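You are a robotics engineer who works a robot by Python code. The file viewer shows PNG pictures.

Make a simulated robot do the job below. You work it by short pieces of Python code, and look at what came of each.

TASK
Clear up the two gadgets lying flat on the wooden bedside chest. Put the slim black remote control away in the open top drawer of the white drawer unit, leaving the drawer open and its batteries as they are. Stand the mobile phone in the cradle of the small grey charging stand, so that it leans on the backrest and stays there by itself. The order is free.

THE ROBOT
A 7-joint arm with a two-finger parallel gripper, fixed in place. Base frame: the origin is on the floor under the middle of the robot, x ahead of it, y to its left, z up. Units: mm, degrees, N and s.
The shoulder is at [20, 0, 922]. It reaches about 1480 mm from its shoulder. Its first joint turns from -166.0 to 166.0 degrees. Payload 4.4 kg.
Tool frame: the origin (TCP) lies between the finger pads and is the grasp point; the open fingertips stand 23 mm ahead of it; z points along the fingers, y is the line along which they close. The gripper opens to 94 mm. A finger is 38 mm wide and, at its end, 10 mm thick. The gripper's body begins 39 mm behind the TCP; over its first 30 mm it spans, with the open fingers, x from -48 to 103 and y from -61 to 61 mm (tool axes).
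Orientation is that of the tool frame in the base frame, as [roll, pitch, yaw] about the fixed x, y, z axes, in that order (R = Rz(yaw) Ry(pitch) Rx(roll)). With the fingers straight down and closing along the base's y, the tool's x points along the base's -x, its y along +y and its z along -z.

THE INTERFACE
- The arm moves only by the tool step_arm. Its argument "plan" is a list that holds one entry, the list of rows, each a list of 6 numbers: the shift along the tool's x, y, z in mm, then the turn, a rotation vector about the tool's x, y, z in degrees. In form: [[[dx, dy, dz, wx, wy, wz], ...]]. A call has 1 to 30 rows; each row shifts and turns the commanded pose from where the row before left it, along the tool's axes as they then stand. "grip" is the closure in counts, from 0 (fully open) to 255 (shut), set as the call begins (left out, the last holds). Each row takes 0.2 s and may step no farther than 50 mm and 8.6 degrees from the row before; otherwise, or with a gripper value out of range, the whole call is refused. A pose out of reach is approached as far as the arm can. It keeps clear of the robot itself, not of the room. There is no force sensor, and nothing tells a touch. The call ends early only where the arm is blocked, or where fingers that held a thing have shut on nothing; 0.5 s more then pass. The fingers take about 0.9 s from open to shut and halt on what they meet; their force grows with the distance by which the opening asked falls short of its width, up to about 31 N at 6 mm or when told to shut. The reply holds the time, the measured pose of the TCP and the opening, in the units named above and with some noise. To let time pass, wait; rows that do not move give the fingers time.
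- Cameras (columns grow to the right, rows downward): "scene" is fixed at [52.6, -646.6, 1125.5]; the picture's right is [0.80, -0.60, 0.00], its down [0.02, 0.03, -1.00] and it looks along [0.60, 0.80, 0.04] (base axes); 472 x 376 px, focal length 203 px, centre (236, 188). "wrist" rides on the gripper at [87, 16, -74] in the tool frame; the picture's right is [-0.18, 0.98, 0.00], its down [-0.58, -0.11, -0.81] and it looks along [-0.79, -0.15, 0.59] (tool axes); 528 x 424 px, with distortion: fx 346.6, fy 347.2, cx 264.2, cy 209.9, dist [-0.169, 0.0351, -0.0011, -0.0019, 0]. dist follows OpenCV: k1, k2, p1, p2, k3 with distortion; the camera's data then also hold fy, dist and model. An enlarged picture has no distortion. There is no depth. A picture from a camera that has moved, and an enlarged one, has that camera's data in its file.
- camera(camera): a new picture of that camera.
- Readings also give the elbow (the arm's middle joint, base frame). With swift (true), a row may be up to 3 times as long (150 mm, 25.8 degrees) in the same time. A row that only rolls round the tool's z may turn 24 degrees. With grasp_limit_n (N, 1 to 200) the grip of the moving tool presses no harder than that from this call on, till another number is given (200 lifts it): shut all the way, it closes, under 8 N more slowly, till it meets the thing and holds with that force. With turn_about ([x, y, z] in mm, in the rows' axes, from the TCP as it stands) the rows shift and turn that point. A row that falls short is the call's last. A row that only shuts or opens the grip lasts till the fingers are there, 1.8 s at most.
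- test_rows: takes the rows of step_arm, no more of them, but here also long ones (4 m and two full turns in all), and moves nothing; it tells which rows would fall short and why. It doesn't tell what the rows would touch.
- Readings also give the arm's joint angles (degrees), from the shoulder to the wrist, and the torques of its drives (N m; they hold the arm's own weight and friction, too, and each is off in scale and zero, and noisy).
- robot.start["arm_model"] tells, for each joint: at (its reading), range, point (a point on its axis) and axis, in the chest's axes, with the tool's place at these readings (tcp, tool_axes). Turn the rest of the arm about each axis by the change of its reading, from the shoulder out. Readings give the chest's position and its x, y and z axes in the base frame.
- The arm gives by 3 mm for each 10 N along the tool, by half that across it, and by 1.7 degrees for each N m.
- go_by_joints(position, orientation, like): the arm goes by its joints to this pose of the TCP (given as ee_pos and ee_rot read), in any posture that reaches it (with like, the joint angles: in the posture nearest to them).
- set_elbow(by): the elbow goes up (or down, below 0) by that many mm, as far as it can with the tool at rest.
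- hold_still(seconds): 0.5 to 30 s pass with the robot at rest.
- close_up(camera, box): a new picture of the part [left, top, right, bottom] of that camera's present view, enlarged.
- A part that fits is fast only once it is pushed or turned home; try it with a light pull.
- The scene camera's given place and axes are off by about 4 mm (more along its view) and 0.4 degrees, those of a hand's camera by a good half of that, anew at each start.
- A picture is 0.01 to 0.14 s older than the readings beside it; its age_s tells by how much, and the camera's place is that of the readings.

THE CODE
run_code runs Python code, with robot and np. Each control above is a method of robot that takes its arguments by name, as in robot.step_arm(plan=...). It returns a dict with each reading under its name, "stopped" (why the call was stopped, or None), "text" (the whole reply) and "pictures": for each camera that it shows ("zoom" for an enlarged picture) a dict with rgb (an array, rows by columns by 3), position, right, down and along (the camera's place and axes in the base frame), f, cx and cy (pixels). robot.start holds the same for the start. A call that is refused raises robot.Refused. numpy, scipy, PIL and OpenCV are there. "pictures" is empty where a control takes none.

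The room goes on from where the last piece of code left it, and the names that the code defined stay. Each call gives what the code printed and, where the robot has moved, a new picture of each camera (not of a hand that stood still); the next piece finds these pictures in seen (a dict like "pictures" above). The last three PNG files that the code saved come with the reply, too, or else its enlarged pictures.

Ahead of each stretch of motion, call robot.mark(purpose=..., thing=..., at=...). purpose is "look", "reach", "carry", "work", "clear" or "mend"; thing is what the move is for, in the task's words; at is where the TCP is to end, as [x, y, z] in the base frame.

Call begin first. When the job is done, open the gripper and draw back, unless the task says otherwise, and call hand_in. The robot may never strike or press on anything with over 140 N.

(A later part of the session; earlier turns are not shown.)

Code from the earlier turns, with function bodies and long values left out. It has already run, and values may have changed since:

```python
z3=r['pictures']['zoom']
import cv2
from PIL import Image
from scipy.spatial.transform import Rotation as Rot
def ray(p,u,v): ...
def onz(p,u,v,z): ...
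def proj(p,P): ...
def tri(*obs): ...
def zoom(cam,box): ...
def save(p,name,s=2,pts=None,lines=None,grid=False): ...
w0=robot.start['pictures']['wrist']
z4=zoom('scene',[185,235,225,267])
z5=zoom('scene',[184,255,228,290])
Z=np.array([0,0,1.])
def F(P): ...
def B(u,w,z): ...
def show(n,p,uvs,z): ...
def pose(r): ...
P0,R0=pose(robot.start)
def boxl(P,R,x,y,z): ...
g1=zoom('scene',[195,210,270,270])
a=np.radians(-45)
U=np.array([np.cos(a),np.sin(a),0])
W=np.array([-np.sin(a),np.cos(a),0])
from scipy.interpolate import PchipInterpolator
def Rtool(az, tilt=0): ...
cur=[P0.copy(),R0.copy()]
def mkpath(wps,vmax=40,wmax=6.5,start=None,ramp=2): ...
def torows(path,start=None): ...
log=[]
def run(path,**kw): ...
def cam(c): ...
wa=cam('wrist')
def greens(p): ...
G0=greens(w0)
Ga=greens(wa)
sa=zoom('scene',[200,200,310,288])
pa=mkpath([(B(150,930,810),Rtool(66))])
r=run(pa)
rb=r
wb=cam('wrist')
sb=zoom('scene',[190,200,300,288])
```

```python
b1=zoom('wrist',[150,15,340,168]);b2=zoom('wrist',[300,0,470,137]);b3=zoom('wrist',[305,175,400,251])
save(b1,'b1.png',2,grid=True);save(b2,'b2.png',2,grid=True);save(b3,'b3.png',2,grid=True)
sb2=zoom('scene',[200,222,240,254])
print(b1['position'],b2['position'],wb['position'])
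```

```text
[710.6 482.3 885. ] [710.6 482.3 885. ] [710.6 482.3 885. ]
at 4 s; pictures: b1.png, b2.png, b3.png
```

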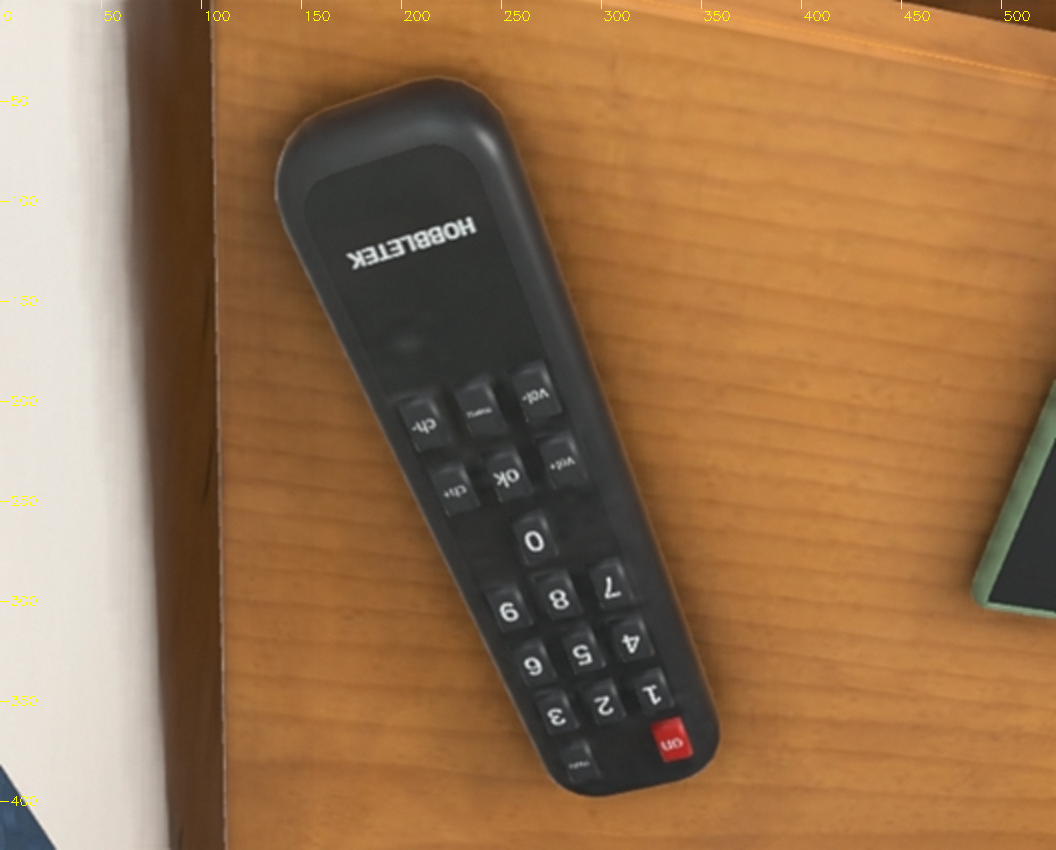

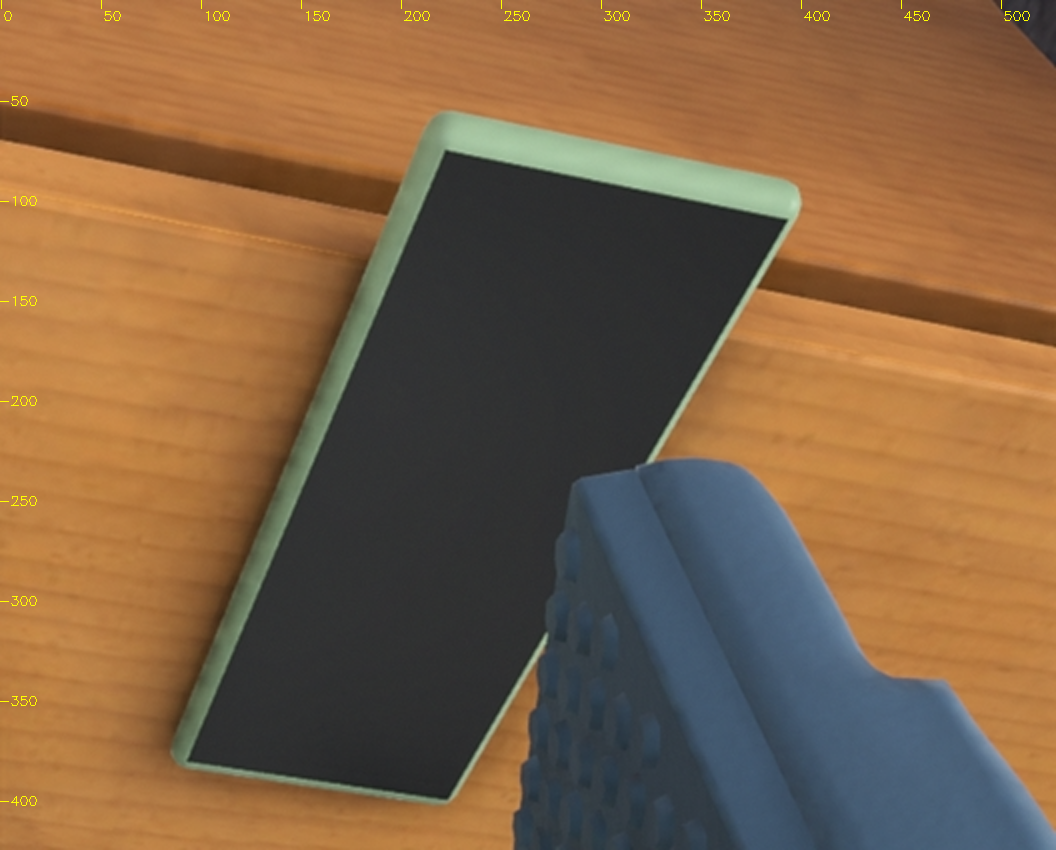

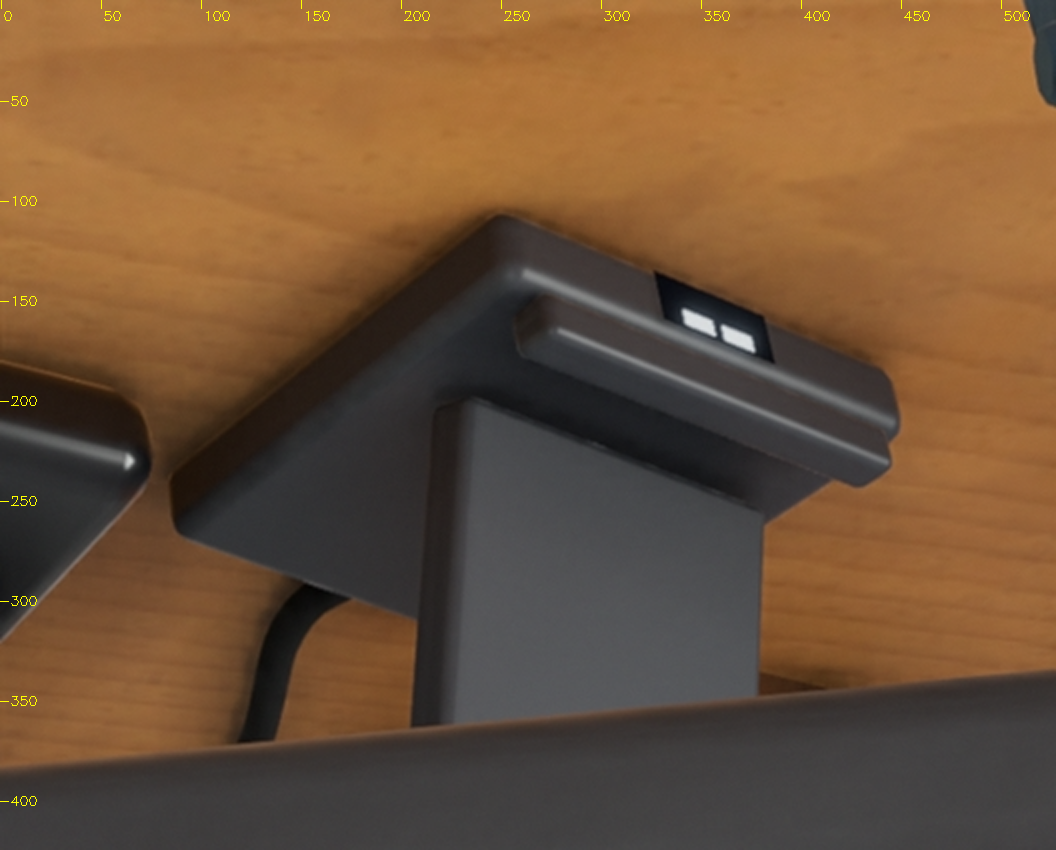

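```python
from scipy.optimize import least_squares
def h(x,y): return ((x+.5)/2-.5,(y+.5)/2-.5)   # from 2x picture coords
OBS={}
def add(n,p,u,v,s=1.0): OBS.setdefault(n,[]).append((p,u,v,s))
for i,g in enumerate(Ga):
    P=onz(wa,*g,600);d=[np.linalg.norm(onz(w0,*k,600)-P) for k in G0]
    if min(d)<25 and i not in (0,4): add('bat%d'%i,wa,*g,.5);add('bat%d'%i,w0,*G0[int(np.argmin(d))],.5)
add('btip6',wa,*h(701,222));add('btip6',z3,*h(272,371));add('btip6',w0,*h(992,229))
add('btip8',wa,*h(599,275));add('btip8',z3,*h(400,376))
add('btip3',wa,*h(487,149));add('btip3',z3,*h(376,468))
add('btip5',wa,*h(375,227));add('btip5',z3,*h(542,477));add('btip5',w0,*h(699,296))
add('dfront',z3,*h(834,733));add('dfront',w0,*h(372,289))
add('red',b1,*h(672,743));add('red',z5,*h(647,263),1.5)
add('logo',b1,*h(411,243));add('logo',z5,*h(771,398),1.5);add('logo',wa,*h(982,286))
for n,p,q in [('ph_nr',(445,150),(317,472)),('ph_nl',(789,220),(131,461)),('ph_fr',(187,762),(439,327)),('ph_fl',(447,800),(267,317))]:
    add(n,b2,*h(*p));add(n,z5,*h(*q))
add('led',b3,*h(719,331),2);add('led',z4,*h(273,661))
add('br_br',b3,*h(474,399),4);add('br_br',z4,*h(378,629),2)
add('br_bl',b3,*h(763,514),4);add('br_bl',z4,*h(252,605),2)
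def isw(p): return abs(p['position'][1]+646.6)>1
def corr(p,c=None):
    c=CAL if c is None else c
    d=c[:6] if isw(p) else c[6:12]
    A=np.array([p['right'],p['down'],p['along']]).T
    A2=A@Rot.from_rotvec(d[3:],degrees=True).as_matrix()
    q=dict(p);q['position']=p['position']+A@d[:3];q['right'],q['down'],q['along']=A2.T
    return q
FIX=[] # (picture,u,v,world point,sigma)
Pb,Rb=pose(rb);Pa,Ra=pose(log[0])
FIX.append((sb,*h(135.5,397),Pb+Rb@[0,52,23],1.5));FIX.append((sb,*h(267,391),Pb+Rb@[0,-52,23],1.5))
FIX.append((g1,*h(550,709),P0+R0@[0,-52,23],2));FIX.append((g1,*h(391,635),P0+R0@[0,52,23],2))
EXTRA=[]
def BA(verbose=True):
    global CAL,PT
    names=[n for n in OBS if len(OBS[n])>1]
    keys=sorted({tuple(np.round(o[0]['position'],1)) for n in names for o in OBS[n] if isw(o[0])})
    X0=np.concatenate([tri(*[o[:3] for o in OBS[n]])[0] for n in names]);nk=len(keys)
    def f(x):
        c=x[:12];J=x[12:12+6*nk].reshape(-1,6);X=x[12+6*nk:].reshape(-1,3);cache={}
        def cc(p):
            if id(p) not in cache:
                c2=c.copy()
                if isw(p):
                    k=tuple(np.round(p['position'],1))
                    if k in keys: c2[:6]+=J[keys.index(k)]
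                cache[id(p)]=corr(p,c2)
            return cache[id(p)]
        res=[c/np.array([1.5,1.5,2,.2,.2,.2,3,3,5,.3,.3,.3]),(J/np.array([.3,.3,.3,.05,.05,.05])).ravel()]
        for n,Xi in zip(names,X):
            for p,u,v,s in OBS[n]: res.append((proj(cc(p),Xi)[0]-(u,v))/s)
        for p,u,v,Xw,s in FIX: res.append((proj(corr(p,c),Xw)[0]-(u,v))/s)
        for e in EXTRA: res.append(np.atleast_1d(e(c,dict(zip(names,X)))))
        return np.concatenate(res)
    s=least_squares(f,np.r_[np.zeros(12+6*nk),X0],loss='soft_l1',f_scale=2)
    CAL=s.x[:12];PT=dict(zip(names,s.x[12+6*nk:].reshape(-1,3)))
    sd=np.sqrt(np.diag(np.linalg.inv(s.jac.T@s.jac)))
    print('cal',CAL,'\nsd',sd[:12],'cost',s.cost)
    if verbose:
        for n,e in zip(names,sd[12+6*nk:].reshape(-1,3)): print(n,F(PT[n]),e,[round(float(np.linalg.norm(proj(corr(p),PT[n])[0]-(u,v))),1) for p,u,v,_ in OBS[n]])
BA()
show('unit left top',corr(wb),[h(217,0),h(246,232)],700)
show('unit left top',corr(wb),[h(217,0),h(246,232)],693)
show('tray',corr(wb),[h(165,10),h(160,295)],725)
```

```text
cal [-0.26  0.81  2.49 -0.19 -0.17  0.09  4.68  1.67 -3.56 -0.05  0.1   0.02] 
sd [1.18 1.19 1.65 0.18 0.17 0.13 2.75 2.54 4.49 0.12 0.13 0.19] cost 11.7779888703429
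bat1 [298.85 780.92 599.36] [2.61 1.72 3.55] [0.8, 0.5]
bat2 [447.58 677.97 598.36] [2.79 1.47 3.17] [0.4, 0.2]
bat5 [447.85 779.85 598.29] [3.73 1.47 3.62] [0.4, 0.2]
bat6 [305.45 881.58 598.78] [4.05 2.85 4.43] [0.6, 0.3]
bat7 [516.89 778.92 597.77] [4.38 1.64 3.76] [0.4, 0.2]
btip6 [305.3  849.27 598.78] [2.02 2.21 2.16] [1.0, 0.2, 1.0]
btip8 [370.3  850.93 598.84] [2.31 2.14 2.16] [1.4, 0.9]
btip3 [370.03 749.69 597.96] [1.74 1.6  1.84] [0.4, 0.3]
btip5 [447.48 750.25 598.14] [1.92 1.56 1.85] [0.7, 0.3, 1.2]
dfront [569.23 591.97 577.44] [2.21 1.76 2.03] [0.2, 0.3]
red [ 101.67 1137.75  572.28] [2.17 2.53 2.53] [0.6, 0.4]
logo [ 172.7  1024.64  570.28] [1.69 1.59 2.  ] [0.9, 0.7, 3.0]
ph_nr [ 37.53 960.27 562.8 ] [1.35 1.59 1.89] [0.9, 0.6]
ph_nl [-25.95 960.32 562.94] [1.34 1.76 1.97] [0.5, 0.2]
ph_fr [  37.55 1091.19  562.74] [1.73 2.29 2.21] [0.2, 0.4]
ph_fl [ -25.39 1090.8   563.15] [1.65 2.56 2.28] [0.4, 0.1]
led [ -75.17 1235.95  563.99] [2.37 4.46 2.87] [1.1, 0.2]
br_br [ -39.77 1244.98  574.14] [3.09 5.94 3.67] [0.3, 0.4]
br_bl [ -93.75 1265.98  573.58] [3.03 6.58 3.73] [0.8, 0.0]
unit left top (108.25, -0.25) [818.27 492.65 700.  ] [230.25 926.96 700.  ]
unit left top (122.75, 115.75) [874.96 547.71 700.  ] [ 231.4  1005.98  700.  ]
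unit left top (108.25, -0.25) [822.3  492.97 693.  ] [232.87 930.03 693.  ]
unit left top (122.75, 115.75) [881.14 550.12 693.  ] [ 234.07 1012.06  693.  ]
tray (82.25, 4.75) [815.31 484.89 725.  ] [233.64 919.38 725.  ]
tray (79.75, 147.25) [897.83 537.33 725.  ] [ 254.92 1014.81  725.  ]
at 4 s; pictures: none, as the robot has not moved
```

```python
def ortho(p,z,u0,u1,w0_,w1,s=3,name=None,polys=()):
    uu,ww=np.meshgrid(np.arange(u0,u1,1/s),np.arange(w1,w0_,-1/s))
    Pw=uu[...,None]*U+ww[...,None]*W+z*Z
    q=proj(p,Pw.reshape(-1,3)).reshape(*uu.shape,2).astype(np.float32)
    im=cv2.remap(np.ascontiguousarray(p['rgb']),q[...,0],q[...,1],cv2.INTER_CUBIC)
    for g in range(int(np.ceil(u0/20)*20),u1,20):
        x=int((g-u0)*s);cv2.line(im,(x,0),(x,8),(255,255,0));cv2.putText(im,str(g),(x-12,22),0,.4,(255,255,0))
        for k in range(int(np.ceil(w0_/20)*20),w1,20): cv2.circle(im,(x,int((w1-k)*s)),1,(255,255,0),-1)
    for g in range(int(np.ceil(w0_/20)*20),w1,20):
        y=int((w1-g)*s);cv2.line(im,(0,y),(8,y),(255,255,0));cv2.putText(im,str(g),(10,y+4),0,.4,(255,255,0))
    for L in polys:
        L=np.array([F(x) for x in L]);q=np.c_[(L[:,0]-u0)*s,(w1-L[:,1])*s]
        cv2.polylines(im,[np.round(q*16).astype(np.int32)],False,(255,0,255),1,cv2.LINE_AA,4)
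    Image.fromarray(im).save(name)
ortho(corr(b1),562,40,240,980,1190,4,'o1.png')
ortho(corr(wa),598,250,590,690,1000,3,'o2.png')
c1=corr(b1)
show('keys',c1,[h(411,243),h(479,412),h(507,477),h(534,541),h(559,598),h(582,654),h(604,705)],571)
show('unit edge',corr(wa),[h(449,503),h(800,368)],680)
show('unit edge',corr(wa),[h(530,497),h(806,400)],700)
```

```text
keys (205.25, 121.25) [846.61 601.94 571.  ] [ 173.01 1024.28  571.  ]
keys (239.25, 205.75) [858.55 636.47 571.  ] [ 157.03 1057.14  571.  ]
keys (253.25, 238.25) [863.4  651.63 571.  ] [ 149.74 1071.29  571.  ]
keys (266.75, 270.25) [868.62 667.56 571.  ] [ 142.17 1086.24  571.  ]
keys (279.25, 298.75) [873.41 682.85 571.  ] [ 134.75 1100.45  571.  ]
keys (290.75, 326.75) [878.73 698.67 571.  ] [ 127.32 1115.39  571.  ]
keys (301.75, 352.25) [883.69 714.16 571.  ] [ 119.87 1129.85  571.  ]
unit edge (224.25, 251.25) [991.86 269.74 680.  ] [510.61 892.08 680.  ]
unit edge (399.75, 183.75) [832.37 430.27 680.  ] [284.32 892.82 680.  ]
unit edge (264.75, 248.25) [941.47 313.68 700.  ] [443.92 887.53 700.  ]
unit edge (402.75, 199.75) [832.41 428.37 700.  ] [285.69 891.51 700.  ]
at 4 s; pictures: o1.png, o2.png
```

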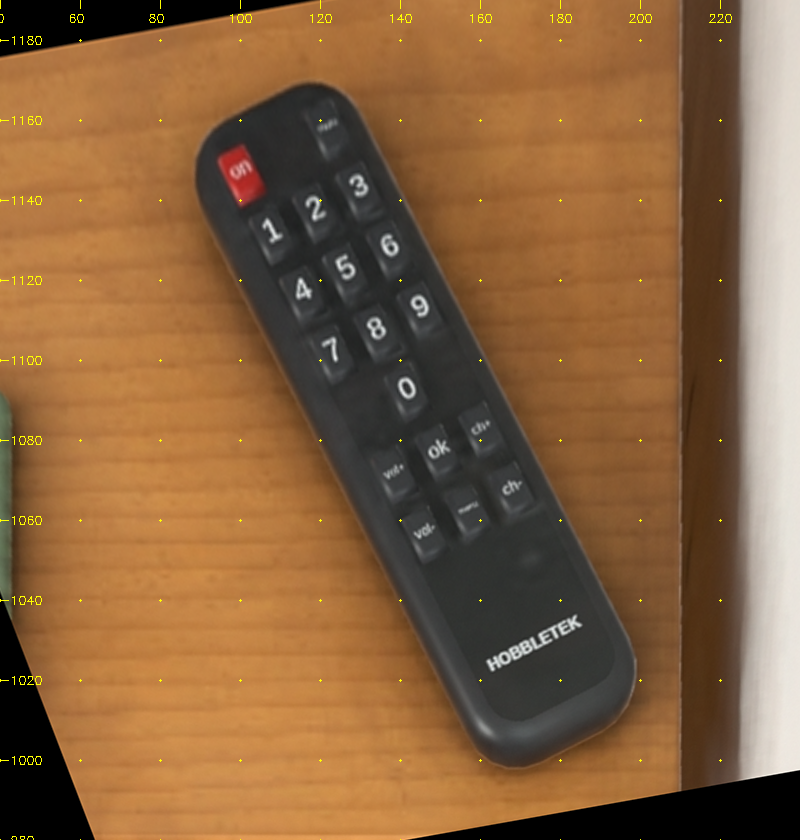

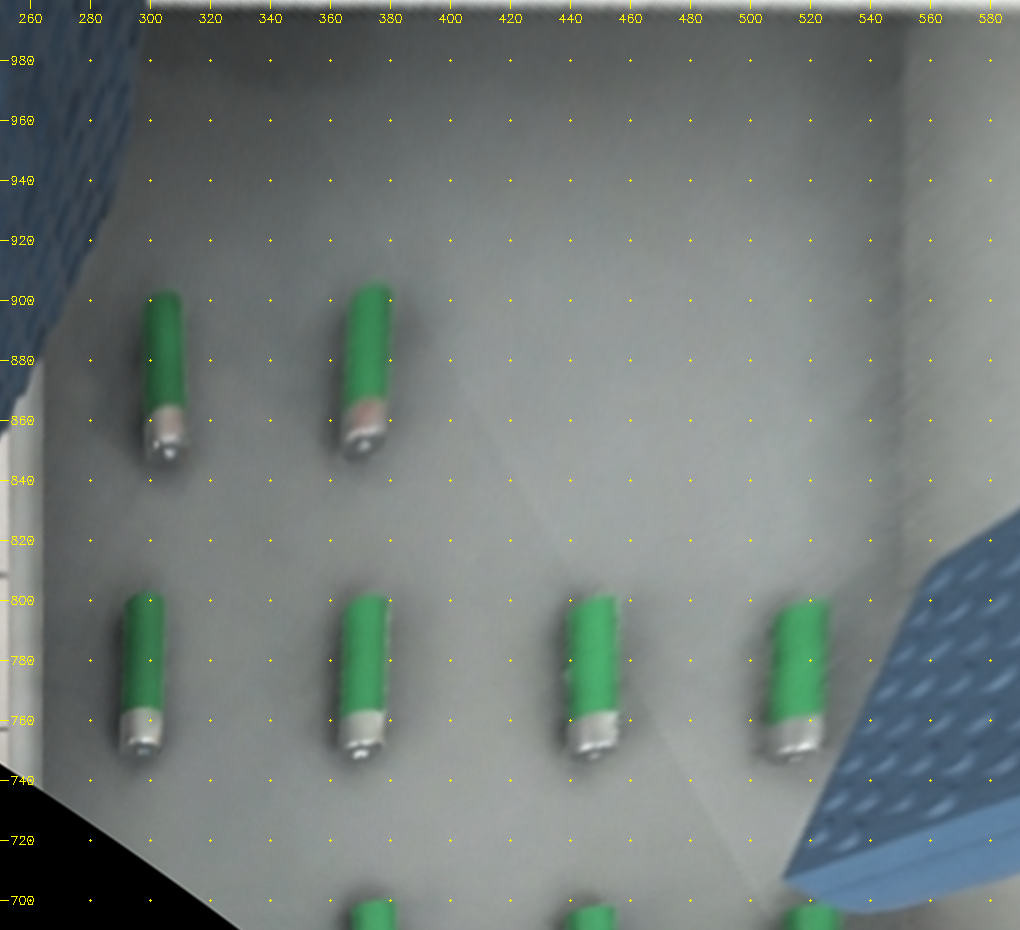

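```python
save(corr(sb2),'sb2.png',2,grid=True,lines=boxl(Pb,Rb,(-22,22),(-50,50),(-80,-39)))
save(corr(g1),'g2.png',2,lines=boxl(P0,R0,(-22,22),(-50,50),(-80,-39))+boxl(P0,R0,(-19,19),(-57,-47),(-39,23))+boxl(P0,R0,(80,110),(0,32),(-98,-62)),pts=[P0,P0+R0@[87,16,-74],P0+R0@[0,0,-177]])
def boxpts(x,y,z,st=4):
    ax=[np.linspace(a_,b_,max(2,int(abs(b_-a_)/st)+1)) for a_,b_ in (x,y,z)]
    G=np.stack(np.meshgrid(*ax,indexing='ij'),-1);m=np.ones(G.shape[:3],bool);m[1:-1,1:-1,1:-1]=False
    return G[m]
def hand(op):
    return np.concatenate([boxpts((-22,22),(-51,51),(-82,-39)),boxpts((-48,-22),(-12,12),(-85,-50)),boxpts((-33,33),(-25,25),(-130,-82),8),boxpts((78,112),(0,34),(-98,-60),8)]+[boxpts((-19,19),(s*op/2,s*(op/2+10)),(0,23),3) for s in(1,-1)]+[boxpts((-19,19),(s*op/2,s*(op/2+14)),(-39,0),6) for s in(1,-1)])
def FF(P): return np.c_[P@U,P@W,P[:,2]]
def dbox(Q,lo,hi):
    d=np.maximum(np.array(lo)-Q,Q-np.array(hi));return (np.linalg.norm(np.maximum(d,0),axis=1)+np.minimum(d.max(1),0)).min()
BATS=[(298,775),(371,775),(447,775),(516,775),(305,875),(372,876),(375,675),(447,675),(520,675)]
th=np.linspace(0,np.pi/2,6);out=[]
for cx,cy,o in [(168-13,8,0),(13,8,1),(13,-8,2),(168-13,-8,3)]:
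    out+=[(cx+13*np.cos(t+o*np.pi/2),cy+13*np.sin(t+o*np.pi/2)) for t in th]
out+=[(x,y) for x in np.arange(13,155,3) for y in(21,-21)];out=np.array(out)
H60=hand(60);H50=hand(50)
def pickcl(s,t):
    d=np.array([np.cos(np.radians(71.7)),np.sin(np.radians(71.7)),0]);R=Rtool(71.7,t)
    P=B(182.5,1005.5,552+3+19*np.sin(np.radians(t)))+s*d-R@[0,0,23]
    return dbox(FF(P+H60@R.T),(227,892,0),(590,1500,700))
def placecl(s,t,u,w,az,det=False):
    d=np.array([np.cos(np.radians(az)),np.sin(np.radians(az)),0]);n=np.cross(Z,d);R=Rtool(az,t)
    P=B(u,w,591+3+19*np.sin(np.radians(t)))-R@[0,0,23]
    Q=FF(np.concatenate([P+H50@R.T,B(u,w,599)+np.outer(out[:,0]-s,d)+np.outer(out[:,1],n)]))
    L=Q[Q[:,2]<640]
    c=[dbox(Q,(227,891,675),(590,1500,700)),dbox(Q,(549,600,0),(570,1500,665))]+[dbox(L,(x-7.3,y-25.5,591),(x+7.3,y+25.5,606)) for x,y in BATS]
    return np.array(c) if det else min(c)
from scipy.optimize import minimize
for s in (35,45,55,70):
  for t in (0,8,15):
    best=[]
    for x0 in [(409,826,45),(480,835,45),(430,835,15),(470,845,20),(480,845,70)]:
        o=minimize(lambda x:-placecl(s,t,*x),x0,method='Nelder-Mead',options=dict(maxfev=120,initial_simplex=np.array(x0)+np.r_[np.zeros((1,3)),np.eye(3)*5]));best.append((round(-o.fun,1),list(np.round(o.x).astype(int))))
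    print(s,t,'pick',round(pickcl(s,t),1),[(float(a_),[int(k) for k in b_]) for a_,b_ in sorted(best,reverse=True)[:3]])
```

```text
35 0 pick 4.8 [(9.6, [485, 835, 79]), (9.3, [482, 833, 43]), (7.4, [419, 834, 33])]
35 8 pick -1.7 [(13.3, [482, 840, 45]), (11.2, [471, 841, 22]), (10.3, [424, 841, 26])]
35 15 pick -7.1 [(17.2, [481, 846, 45]), (16.8, [481, 846, 44]), (15.3, [471, 846, 24])]
45 0 pick 9.3 [(6.9, [418, 833, 33]), (6.8, [481, 836, 46]), (6.0, [412, 826, 46])]
45 8 pick 2.8 [(9.5, [482, 844, 45]), (9.5, [424, 842, 22]), (8.8, [478, 844, 76])]
45 15 pick -2.6 [(13.6, [472, 847, 67]), (13.3, [482, 850, 45]), (11.9, [432, 849, 13])]
55 0 pick 13.8 [(6.9, [419, 834, 31]), (6.2, [481, 835, 45]), (6.0, [412, 826, 46])]
55 8 pick 7.3 [(9.5, [424, 842, 22]), (6.1, [481, 837, 46]), (5.9, [458, 845, 83])]
55 15 pick 1.9 [(11.9, [462, 849, 77]), (11.7, [432, 850, 13]), (7.2, [478, 854, 19])]
70 0 pick 20.5 [(7.0, [418, 834, 32]), (6.2, [481, 836, 45]), (6.0, [412, 826, 46])]
70 8 pick 14.0 [(7.0, [430, 845, 20]), (6.2, [482, 836, 45]), (5.3, [411, 826, 45])]
70 15 pick 8.6 [(8.7, [426, 852, 26]), (6.2, [482, 836, 45]), (5.0, [410, 827, 45])]
at 4 s; pictures: sb2.png, g2.png
```

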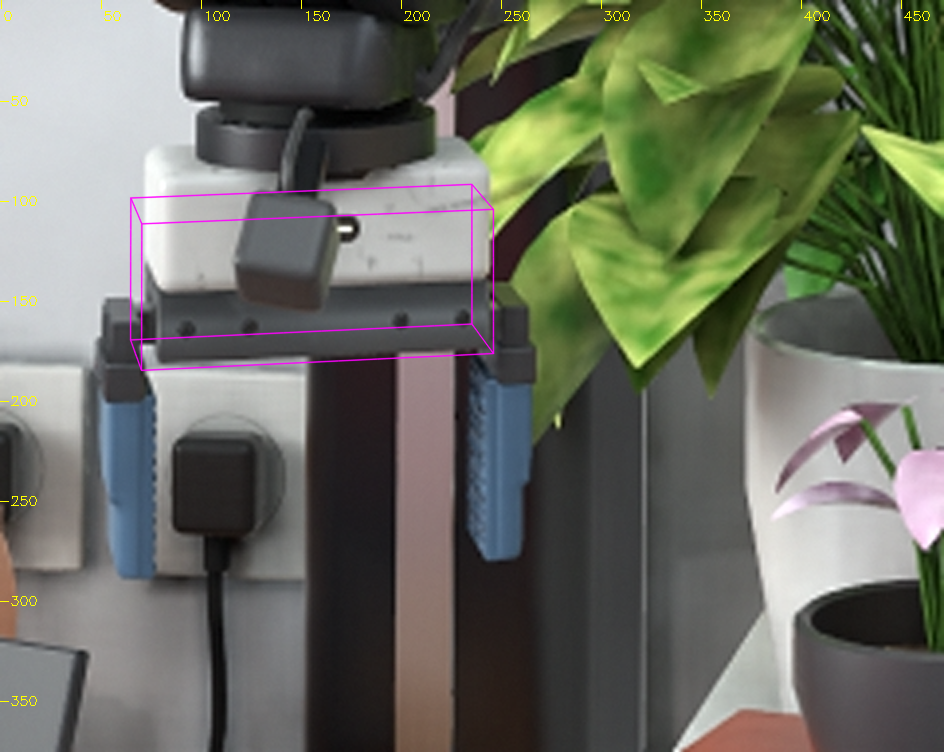

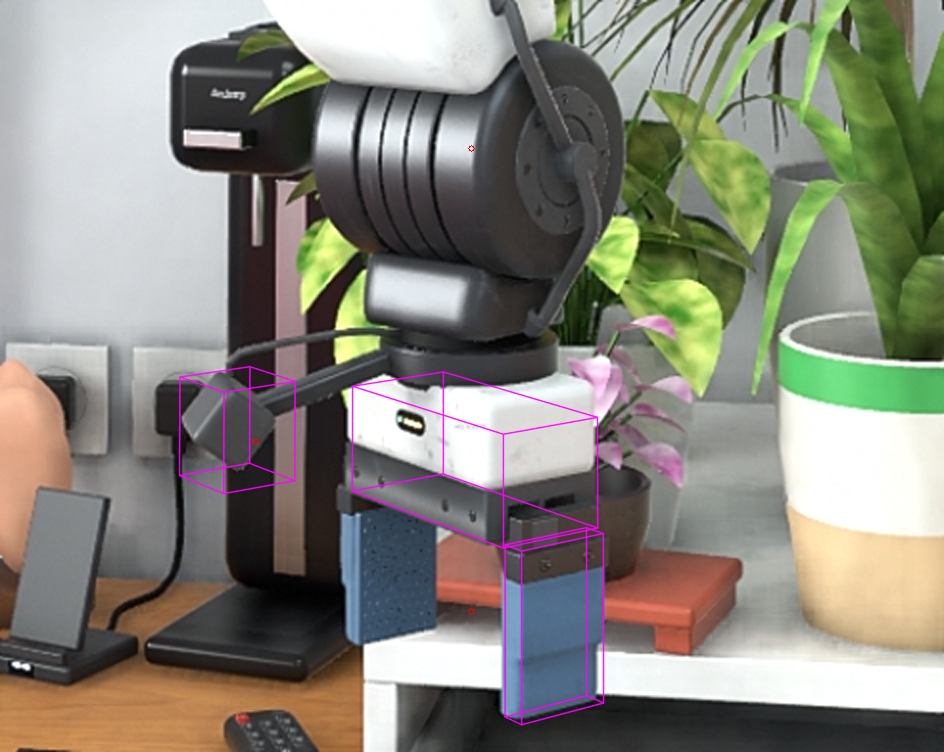

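```python
def Rt(az,t,roll=0):
    d=np.array([np.cos(np.radians(az)),np.sin(np.radians(az)),0])
    return Rot.from_rotvec(-d*roll,degrees=True).as_matrix()@Rtool(az,t)
Rg=Rt(71.7,12,4);print(F(-Rg[:,2]))
def hand(op):
    return np.concatenate([boxpts((-24,24),(-49,49),(-97,-39)),boxpts((-48,-22),(-12,12),(-90,-50)),boxpts((-36,36),(-36,36),(-135,-97),8),boxpts((78,112),(0,34),(-100,-62),8)]+[boxpts((-19,19),(s*op/2,s*(op/2+10)),(0,23),3) for s in(1,-1)]+[boxpts((-20,20),(s*op/2,s*(op/2+14)),(-55,0),6) for s in(1,-1)])
H94=hand(94);H64=hand(64);H50=hand(50)
pa=mkpath([(B(145,970,715),Rt(70,8,3)),(B(150,1025,645),Rg)],vmax=32)
print([round(dbox(FF(p+H94@r.T),(227,892,0),(590,1500,725)),1) for p,r in pa])
print(robot.test_rows(plan=[torows(pa)])['text'])
r=run(pa,grip=78)
rc=robot.camera(camera='wrist');wc=rc['pictures']['wrist'];save(wc,'wc.png',2,grid=True)
sc=zoom('scene',[185,220,265,284]);save(sc,'sc.png',2,grid=True)
print(rc['ee_pos'],r['ee_pos'],cur[0])
```

```text
[ 0.03 -0.22  0.98]
[np.float64(58.0), np.float64(40.4), np.float64(23.4), np.float64(19.8), np.float64(18.1), np.float64(16.9), np.float64(14.6), np.float64(12.6), np.float64(11.8)]
every row is in reach
stopped None uwz [ 150.54 1027.21  643.6 ] err [ 1.95  1.18 -1.4 ] [0.02 0.07 0.04] grip 65.9 
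q [-36.7, 43.3, 20.4, 77.7, 8.1, 26.7, -42.2] tau [9.29, -64.01, -47.22, -18.1, -0.36, -0.14, 0.22]
Traceback (most recent call last):
  File "code14", line 15, in <module>
    print(rc['ee_pos'],r['ee_pos'],cur[0])
          ~~^^^^^^^^^^
KeyError: 'ee_pos'
at 7 s; pictures: scene, wrist, wc.png, sc.png
```

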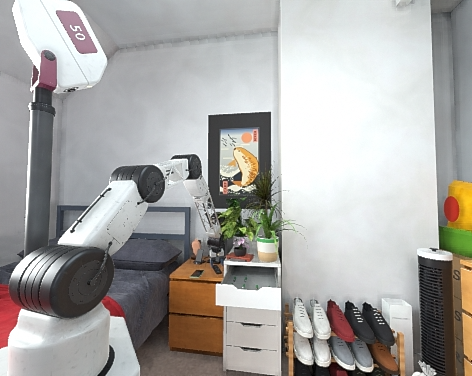

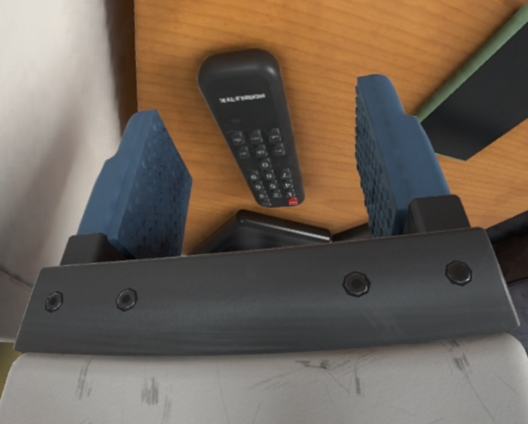

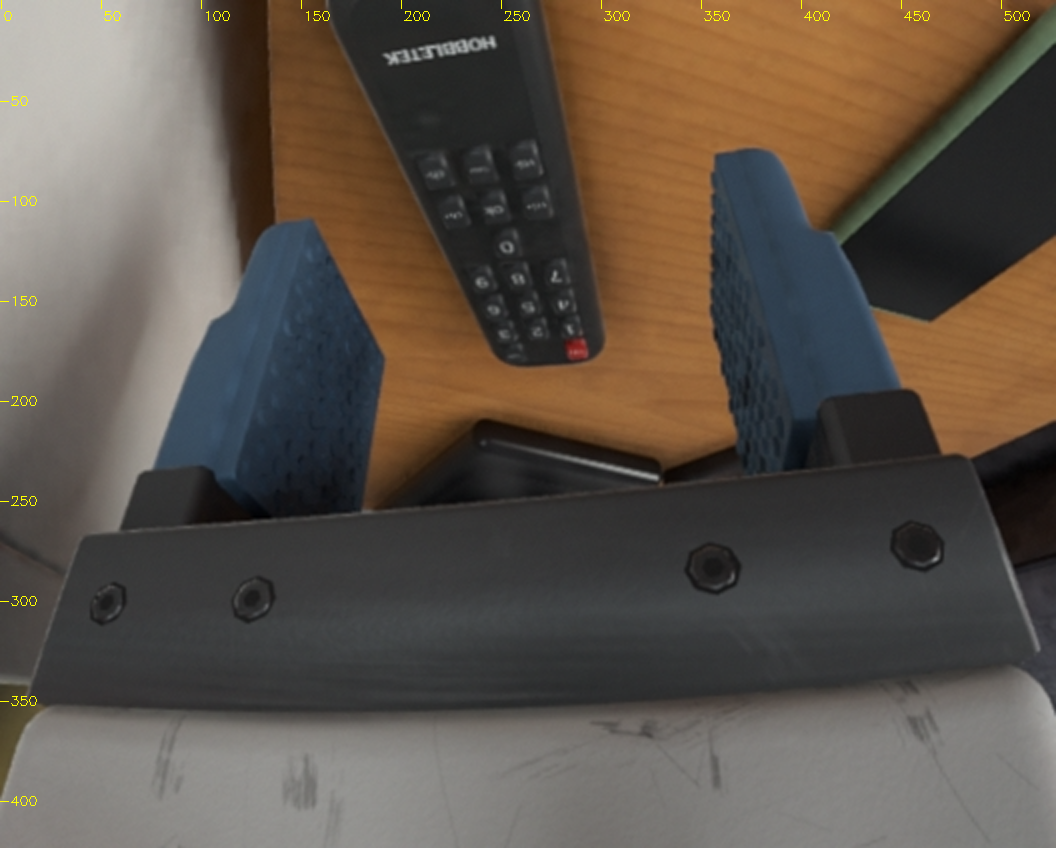

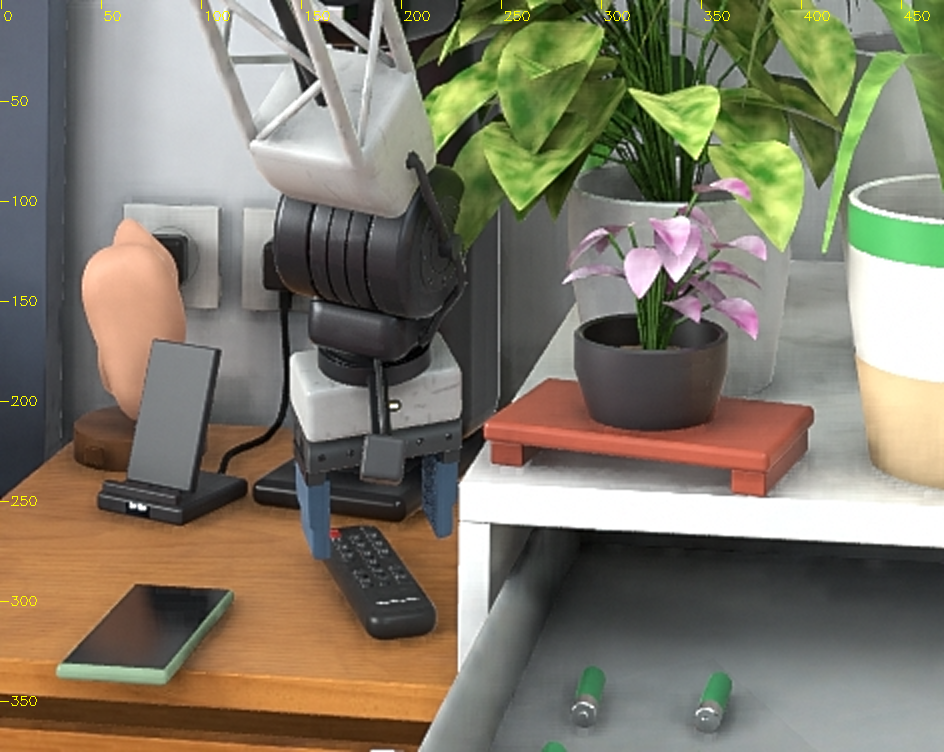

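```python
print(F(wc['position']),wc['along'],wc['age_s']);print(F(seen['wrist']['position']),seen['wrist']['along'],seen['wrist']['age_s'])
print(rc['text']);print(r['text'])
ws=seen['wrist']
rr=robot.camera(camera='wrist');wc2=rr['pictures']['wrist'];print(rr['text'],F(wc2['position']),wc2['along'])
print(np.abs(ws['rgb'].astype(int)-wc['rgb']).mean(),np.abs(wc2['rgb'].astype(int)-wc['rgb']).mean(),np.abs(wc2['rgb'].astype(int)-ws['rgb']).mean())
Image.fromarray(np.concatenate([wc['rgb'],ws['rgb'],wc2['rgb']],1)).save('cmp.png')
sc2=zoom('scene',[185,220,265,284]);save(sc2,'sc.png',2,grid=True)
```

```text
[177.98 927.65 697.6 ] [ 0.45  0.8  -0.4 ] 0.049
[178.12 927.65 697.6 ] [ 0.45  0.8  -0.4 ] 0.049
taken
time: 6.3
ee_pos: [832.8, 619.9, 643.6]
ee_rot: [-175.9, 11.9, -107.5]
grip_width: 65.9
joint angles: [-36.7, 43.3, 20.4, 77.7, 8.1, 26.7, -42.2]
joint torques: [9.29, -64.01, -47.22, -18.1, -0.36, -0.14, 0.22]
elbow: [466.2, 334.8, 1275.2]
joints allow a turn about the tool's z of: [210.0, -130.0]
chest position: [1.1, 0.6, 922.9]
chest axes: [[1.0, 0.0001, 0.0001], [-0.0001, 1.0, 0.0], [-0.0001, 0.0, 1.0]]
taken [178.12 927.65 697.6 ] [ 0.45  0.8  -0.4 ]
15.810190644654089 10.431673754049934 5.585325543167524
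at 7 s; pictures: cmp.png, sc.png
```

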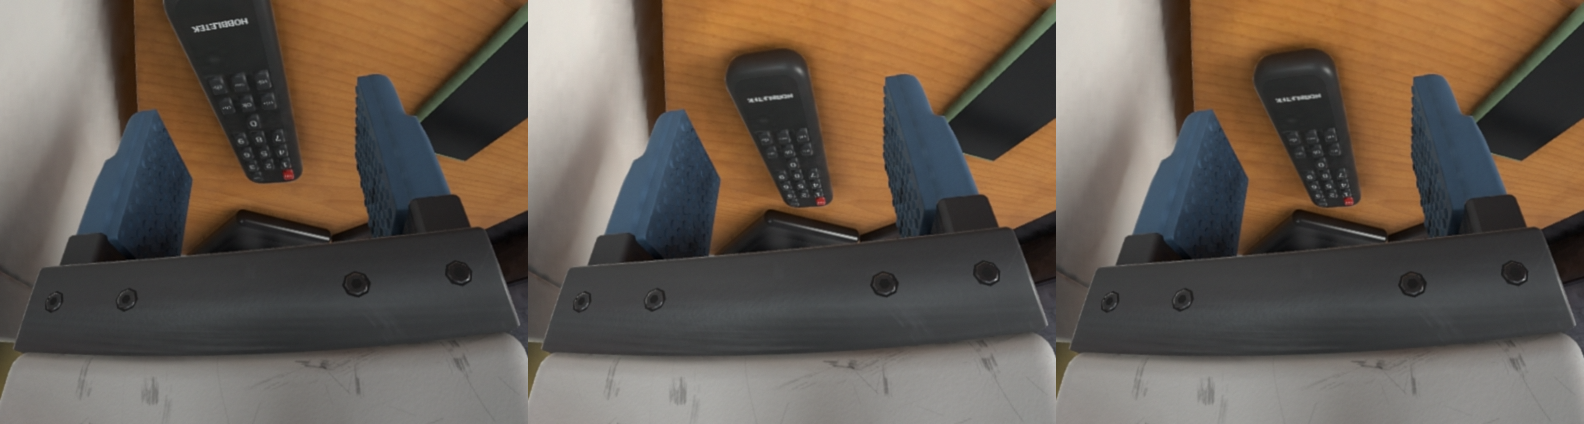

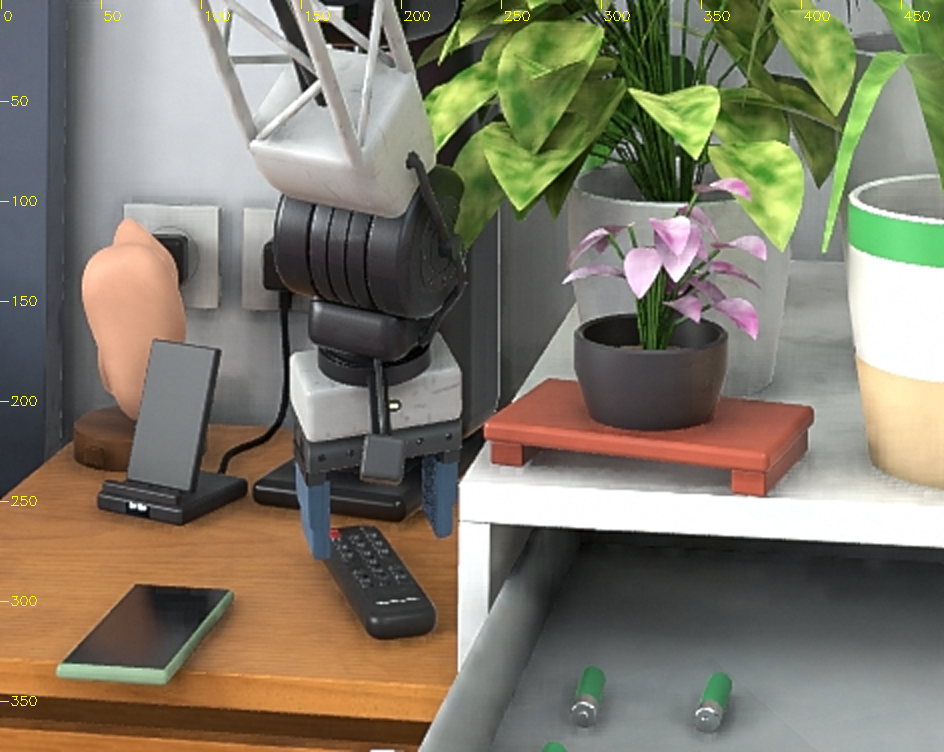

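```python
print('pred',proj(corr(wc),[PT['logo'],PT['red'],PT['ph_fl']]))
print('old',F(onz(corr(wc),220,25,570.5)),F(onz(corr(wc),288,174,572)))
print('new',F(onz(corr(ws),242,98,570.5)),F(onz(corr(ws),293,202,572)))
print('scene diff',np.abs(sc['rgb'].astype(int)-sc2['rgb']).mean())
z5b=zoom('scene',[184,255,228,290])
Image.fromarray(np.concatenate([z5['rgb'],z5b['rgb']],1)).save('cmp.png')
c1=zoom('wrist',[120,0,400,225]);save(corr(c1),'c1.png',2,grid=True,pts=[PT['logo'],PT['red']])
wc3=cam('wrist');save(corr(wc3),'wc3.png',2,grid=True,pts=[PT['logo'],PT['red'],PT['ph_fl']])
```

```text
pred [[222.    14.82]
 [291.48 173.38]
 [469.26 163.01]]
old [ 172.62 1029.77  570.5 ] [ 103.58 1139.95  572.  ]
new [ 153.48 1072.58  570.5 ] [  83.33 1184.91  572.  ]
scene diff 0.8544559141723765
at 7 s; pictures: cmp.png, c1.png, wc3.png
```

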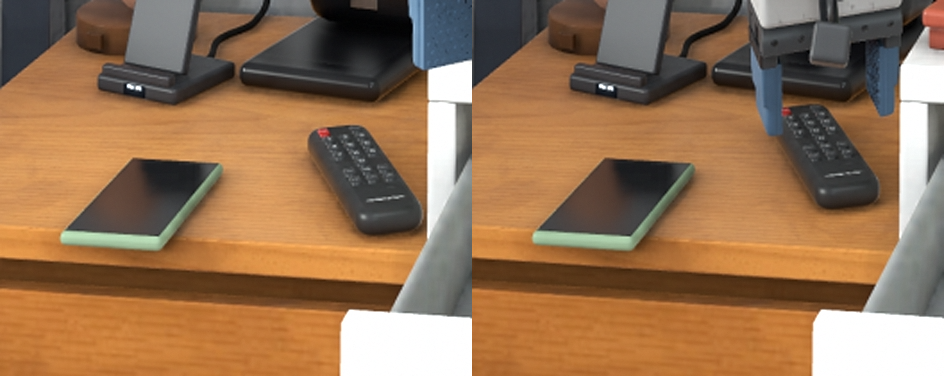

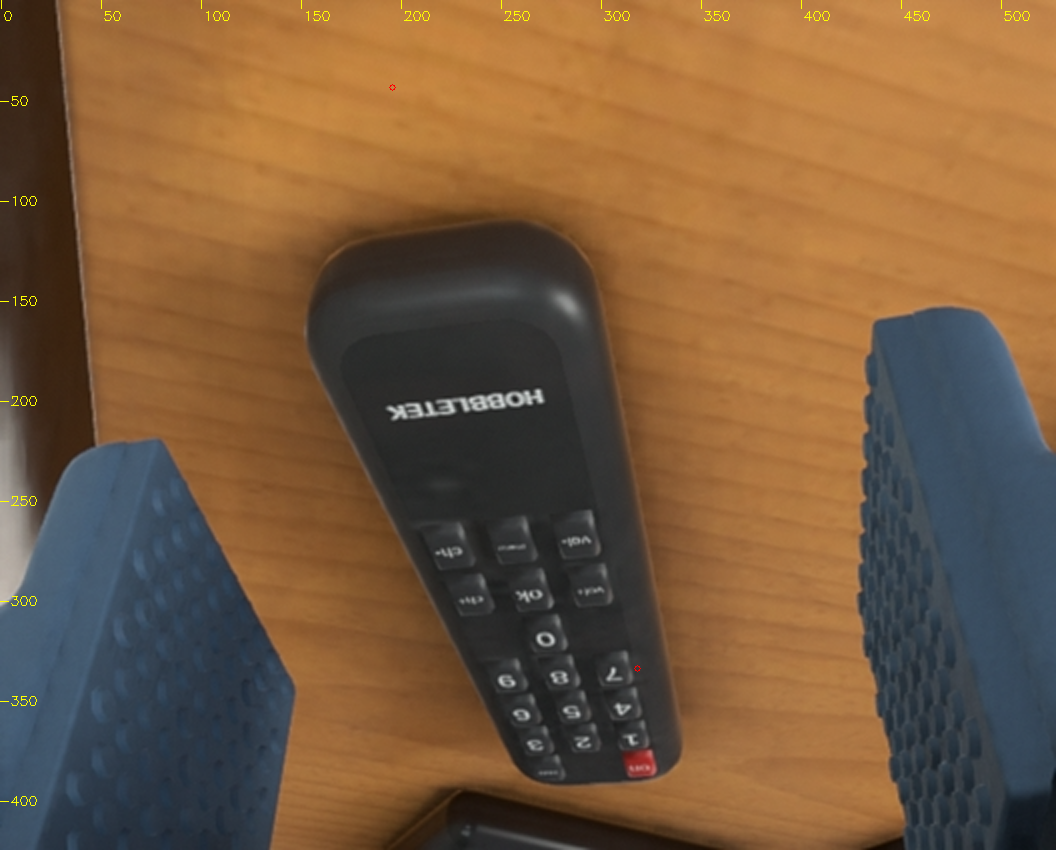

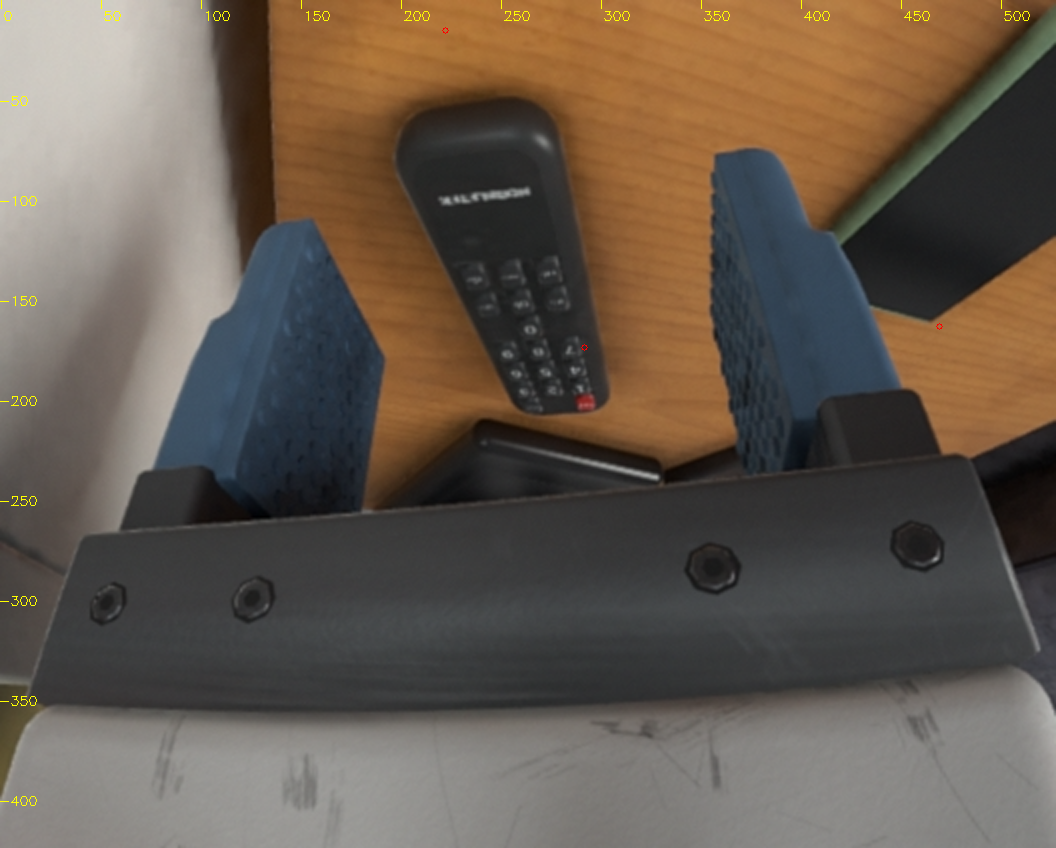

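```python
add('logo',wc,*h(440,50));add('red',wc,*h(576,350));add('ph_fl',wc,*h(931,320))
for n,p,q in [('k0',(534,541),(507,246)),('k8',(559,598),(518,278)),('kok',(507,477),(494,210)),('k7',(611,588),(555,276)),('k9',(509,611),(482,280)),('k5',(582,654),(528,307)),('kch',(424,426),(434,171))]:
    add(n,b1,*h(*p));add(n,wc,*h(*q),.7)
add('logo2',c1,*h(466,404));add('logo2',z5b,843-472,174.5,1.5)
add('red2',c1,*h(640,767));add('red2',z5b,786-472,111,2)
BA()
ortho(corr(c1),562,20,220,1020,1240,4,'o1.png')
show('keys',corr(c1),[h(466,404),h(512,547),h(529,595),h(545,639),h(560,677),h(573,712),h(585,742)],572)
```

```text
cal [ 0.49 -0.44  0.35 -0.75 -0.41  0.04  4.68  2.31 -6.72  0.07  0.04 -0.23] 
sd [1.1  1.17 1.37 0.17 0.15 0.13 2.64 2.44 4.88 0.12 0.13 0.19] cost 28.17064522259612
bat1 [300.06 781.92 599.54] [2.5  1.74 3.45] [0.8, 0.6]
bat2 [448.61 677.76 600.29] [2.71 1.46 3.04] [0.5, 0.3]
bat5 [449.43 780.09 600.29] [3.66 1.46 3.49] [0.4, 0.2]
bat6 [307.2  884.28 598.3 ] [3.97 2.88 4.33] [0.5, 0.4]
bat7 [518.55 778.86 600.52] [4.33 1.62 3.62] [0.4, 0.2]
btip6 [306.57 850.07 599.84] [1.95 2.22 2.1 ] [1.0, 0.4, 1.3]
btip8 [371.71 851.7  600.28] [2.21 2.13 2.1 ] [1.2, 0.7]
btip3 [371.35 750.1  599.06] [1.66 1.6  1.81] [0.4, 0.2]
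btip5 [449.05 750.48 599.75] [1.88 1.55 1.83] [0.7, 0.2, 1.0]
dfront [571.17 591.52 579.37] [2.21 1.71 2.06] [0.3, 0.6]
red [ 102.28 1142.7   571.88] [1.63 2.17 1.83] [1.1, 1.8, 1.0]
logo [ 173.38 1026.35  572.05] [1.48 1.6  1.96] [2.5, 2.3, 2.2, 2.8]
ph_nr [ 37.67 962.44 562.46] [1.17 1.45 1.58] [1.7, 0.5]
ph_nl [-26.23 962.76 562.28] [1.17 1.59 1.67] [1.9, 0.5]
ph_fr [  37.35 1095.37  562.14] [1.43 2.04 1.83] [1.2, 0.1]
ph_fl [ -26.35 1095.26  561.76] [1.32 2.02 1.72] [0.7, 0.7, 3.5]
led [ -78.11 1245.68  561.76] [2.01 3.94 2.42] [2.0, 0.1]
br_br [ -42.42 1255.24  571.9 ] [2.82 5.65 3.37] [2.1, 0.3]
br_bl [ -97.5  1277.25  571.07] [2.78 6.28 3.42] [2.0, 0.5]
k0 [ 143.07 1087.78  573.35] [1.67 2.11 2.17] [1.2, 0.5]
k8 [ 135.82 1102.04  573.59] [1.67 2.15 2.08] [1.4, 0.7]
kok [ 150.66 1071.5   574.94] [1.69 2.06 2.29] [1.3, 0.6]
k7 [ 124.99 1097.69  573.23] [1.59 2.17 2.08] [1.9, 1.0]
k9 [ 146.1  1108.58  572.35] [1.77 2.16 2.12] [1.1, 0.4]
k5 [ 128.4  1117.1   573.66] [1.67 2.21 2.02] [1.4, 0.6]
kch [ 168.38 1064.01  572.59] [1.9  2.06 2.57] [1.2, 0.5]
logo2 [ 153.02 1075.33  567.98] [2.06 2.74 2.46] [0.3, 0.9]
red2 [  78.74 1199.45  566.98] [ 5.51 10.96  5.37] [0.2, 0.8]
keys (232.75, 201.75) [865.99 648.39 572.  ] [ 153.87 1070.83  572.  ]
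keys (255.75, 273.25) [878.96 684.08 572.  ] [ 137.8  1105.24  572.  ]
keys (264.25, 297.25) [884.22 699.43 572.  ] [ 130.66 1119.81  572.  ]
keys (272.25, 319.25) [889.63 715.5  572.  ] [ 123.13 1135.    572.  ]
keys (279.75, 338.25) [894.68 731.31 572.  ] [ 115.52 1149.75  572.  ]
keys (286.25, 355.75) [900.08 747.59 572.  ] [ 107.83 1165.08  572.  ]
keys (292.25, 370.75) [905.05 763.25 572.  ] [ 100.27 1179.67  572.  ]
at 7 s; pictures: o1.png
```

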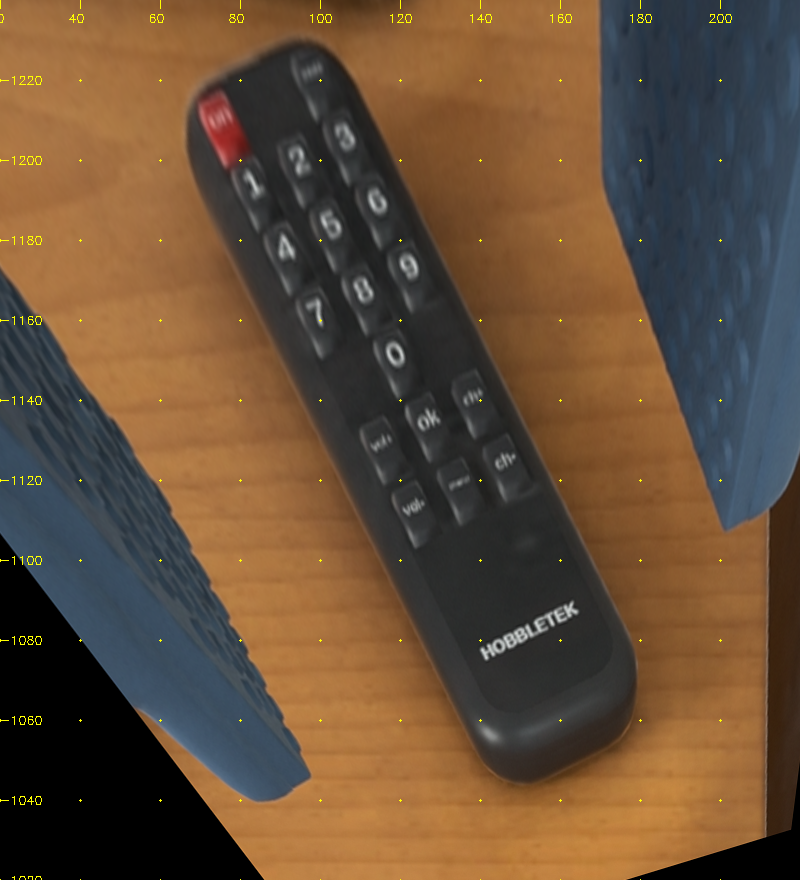

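```python
for n in list(OBS):
    OBS[n]=[o for o in OBS[n] if o[0] is not wc]
c2=zoom('wrist',[340,20,528,171]);c3=zoom('wrist',[80,90,340,299]);c4=zoom('wrist',[280,130,528,329])
save(c2,'c2.png',2,grid=True);save(c3,'c3.png',2,grid=True);save(c4,'c4.png',2,grid=True)
Pc,Rc=pose(r)
for p,(P,R) in [(w0,(P0,R0)),(wa,(Pa,Ra)),(wb,(Pb,Rb)),(wc,(Pc,Rc))]:
    print(R.T@(p['position']-P),np.round(R.T@p['right'],4).tolist(),np.round(R.T@p['along'],4).tolist())
```

```text
[ 86.84  17.1  -73.2 ] [-0.1886, 0.982, -0.0005] [-0.7915, -0.1519, 0.5919]
[ 86.91  16.42 -73.91] [-0.1849, 0.9828, -0.0015] [-0.7924, -0.1482, 0.5917]
[ 86.42  16.43 -75.11] [-0.185, 0.9828, 0.0006] [-0.7915, -0.1494, 0.5927]
[ 87.67  16.31 -75.02] [-0.187, 0.9824, 0.0007] [-0.7936, -0.1515, 0.5893]
at 7 s; pictures: c2.png, c3.png, c4.png
```

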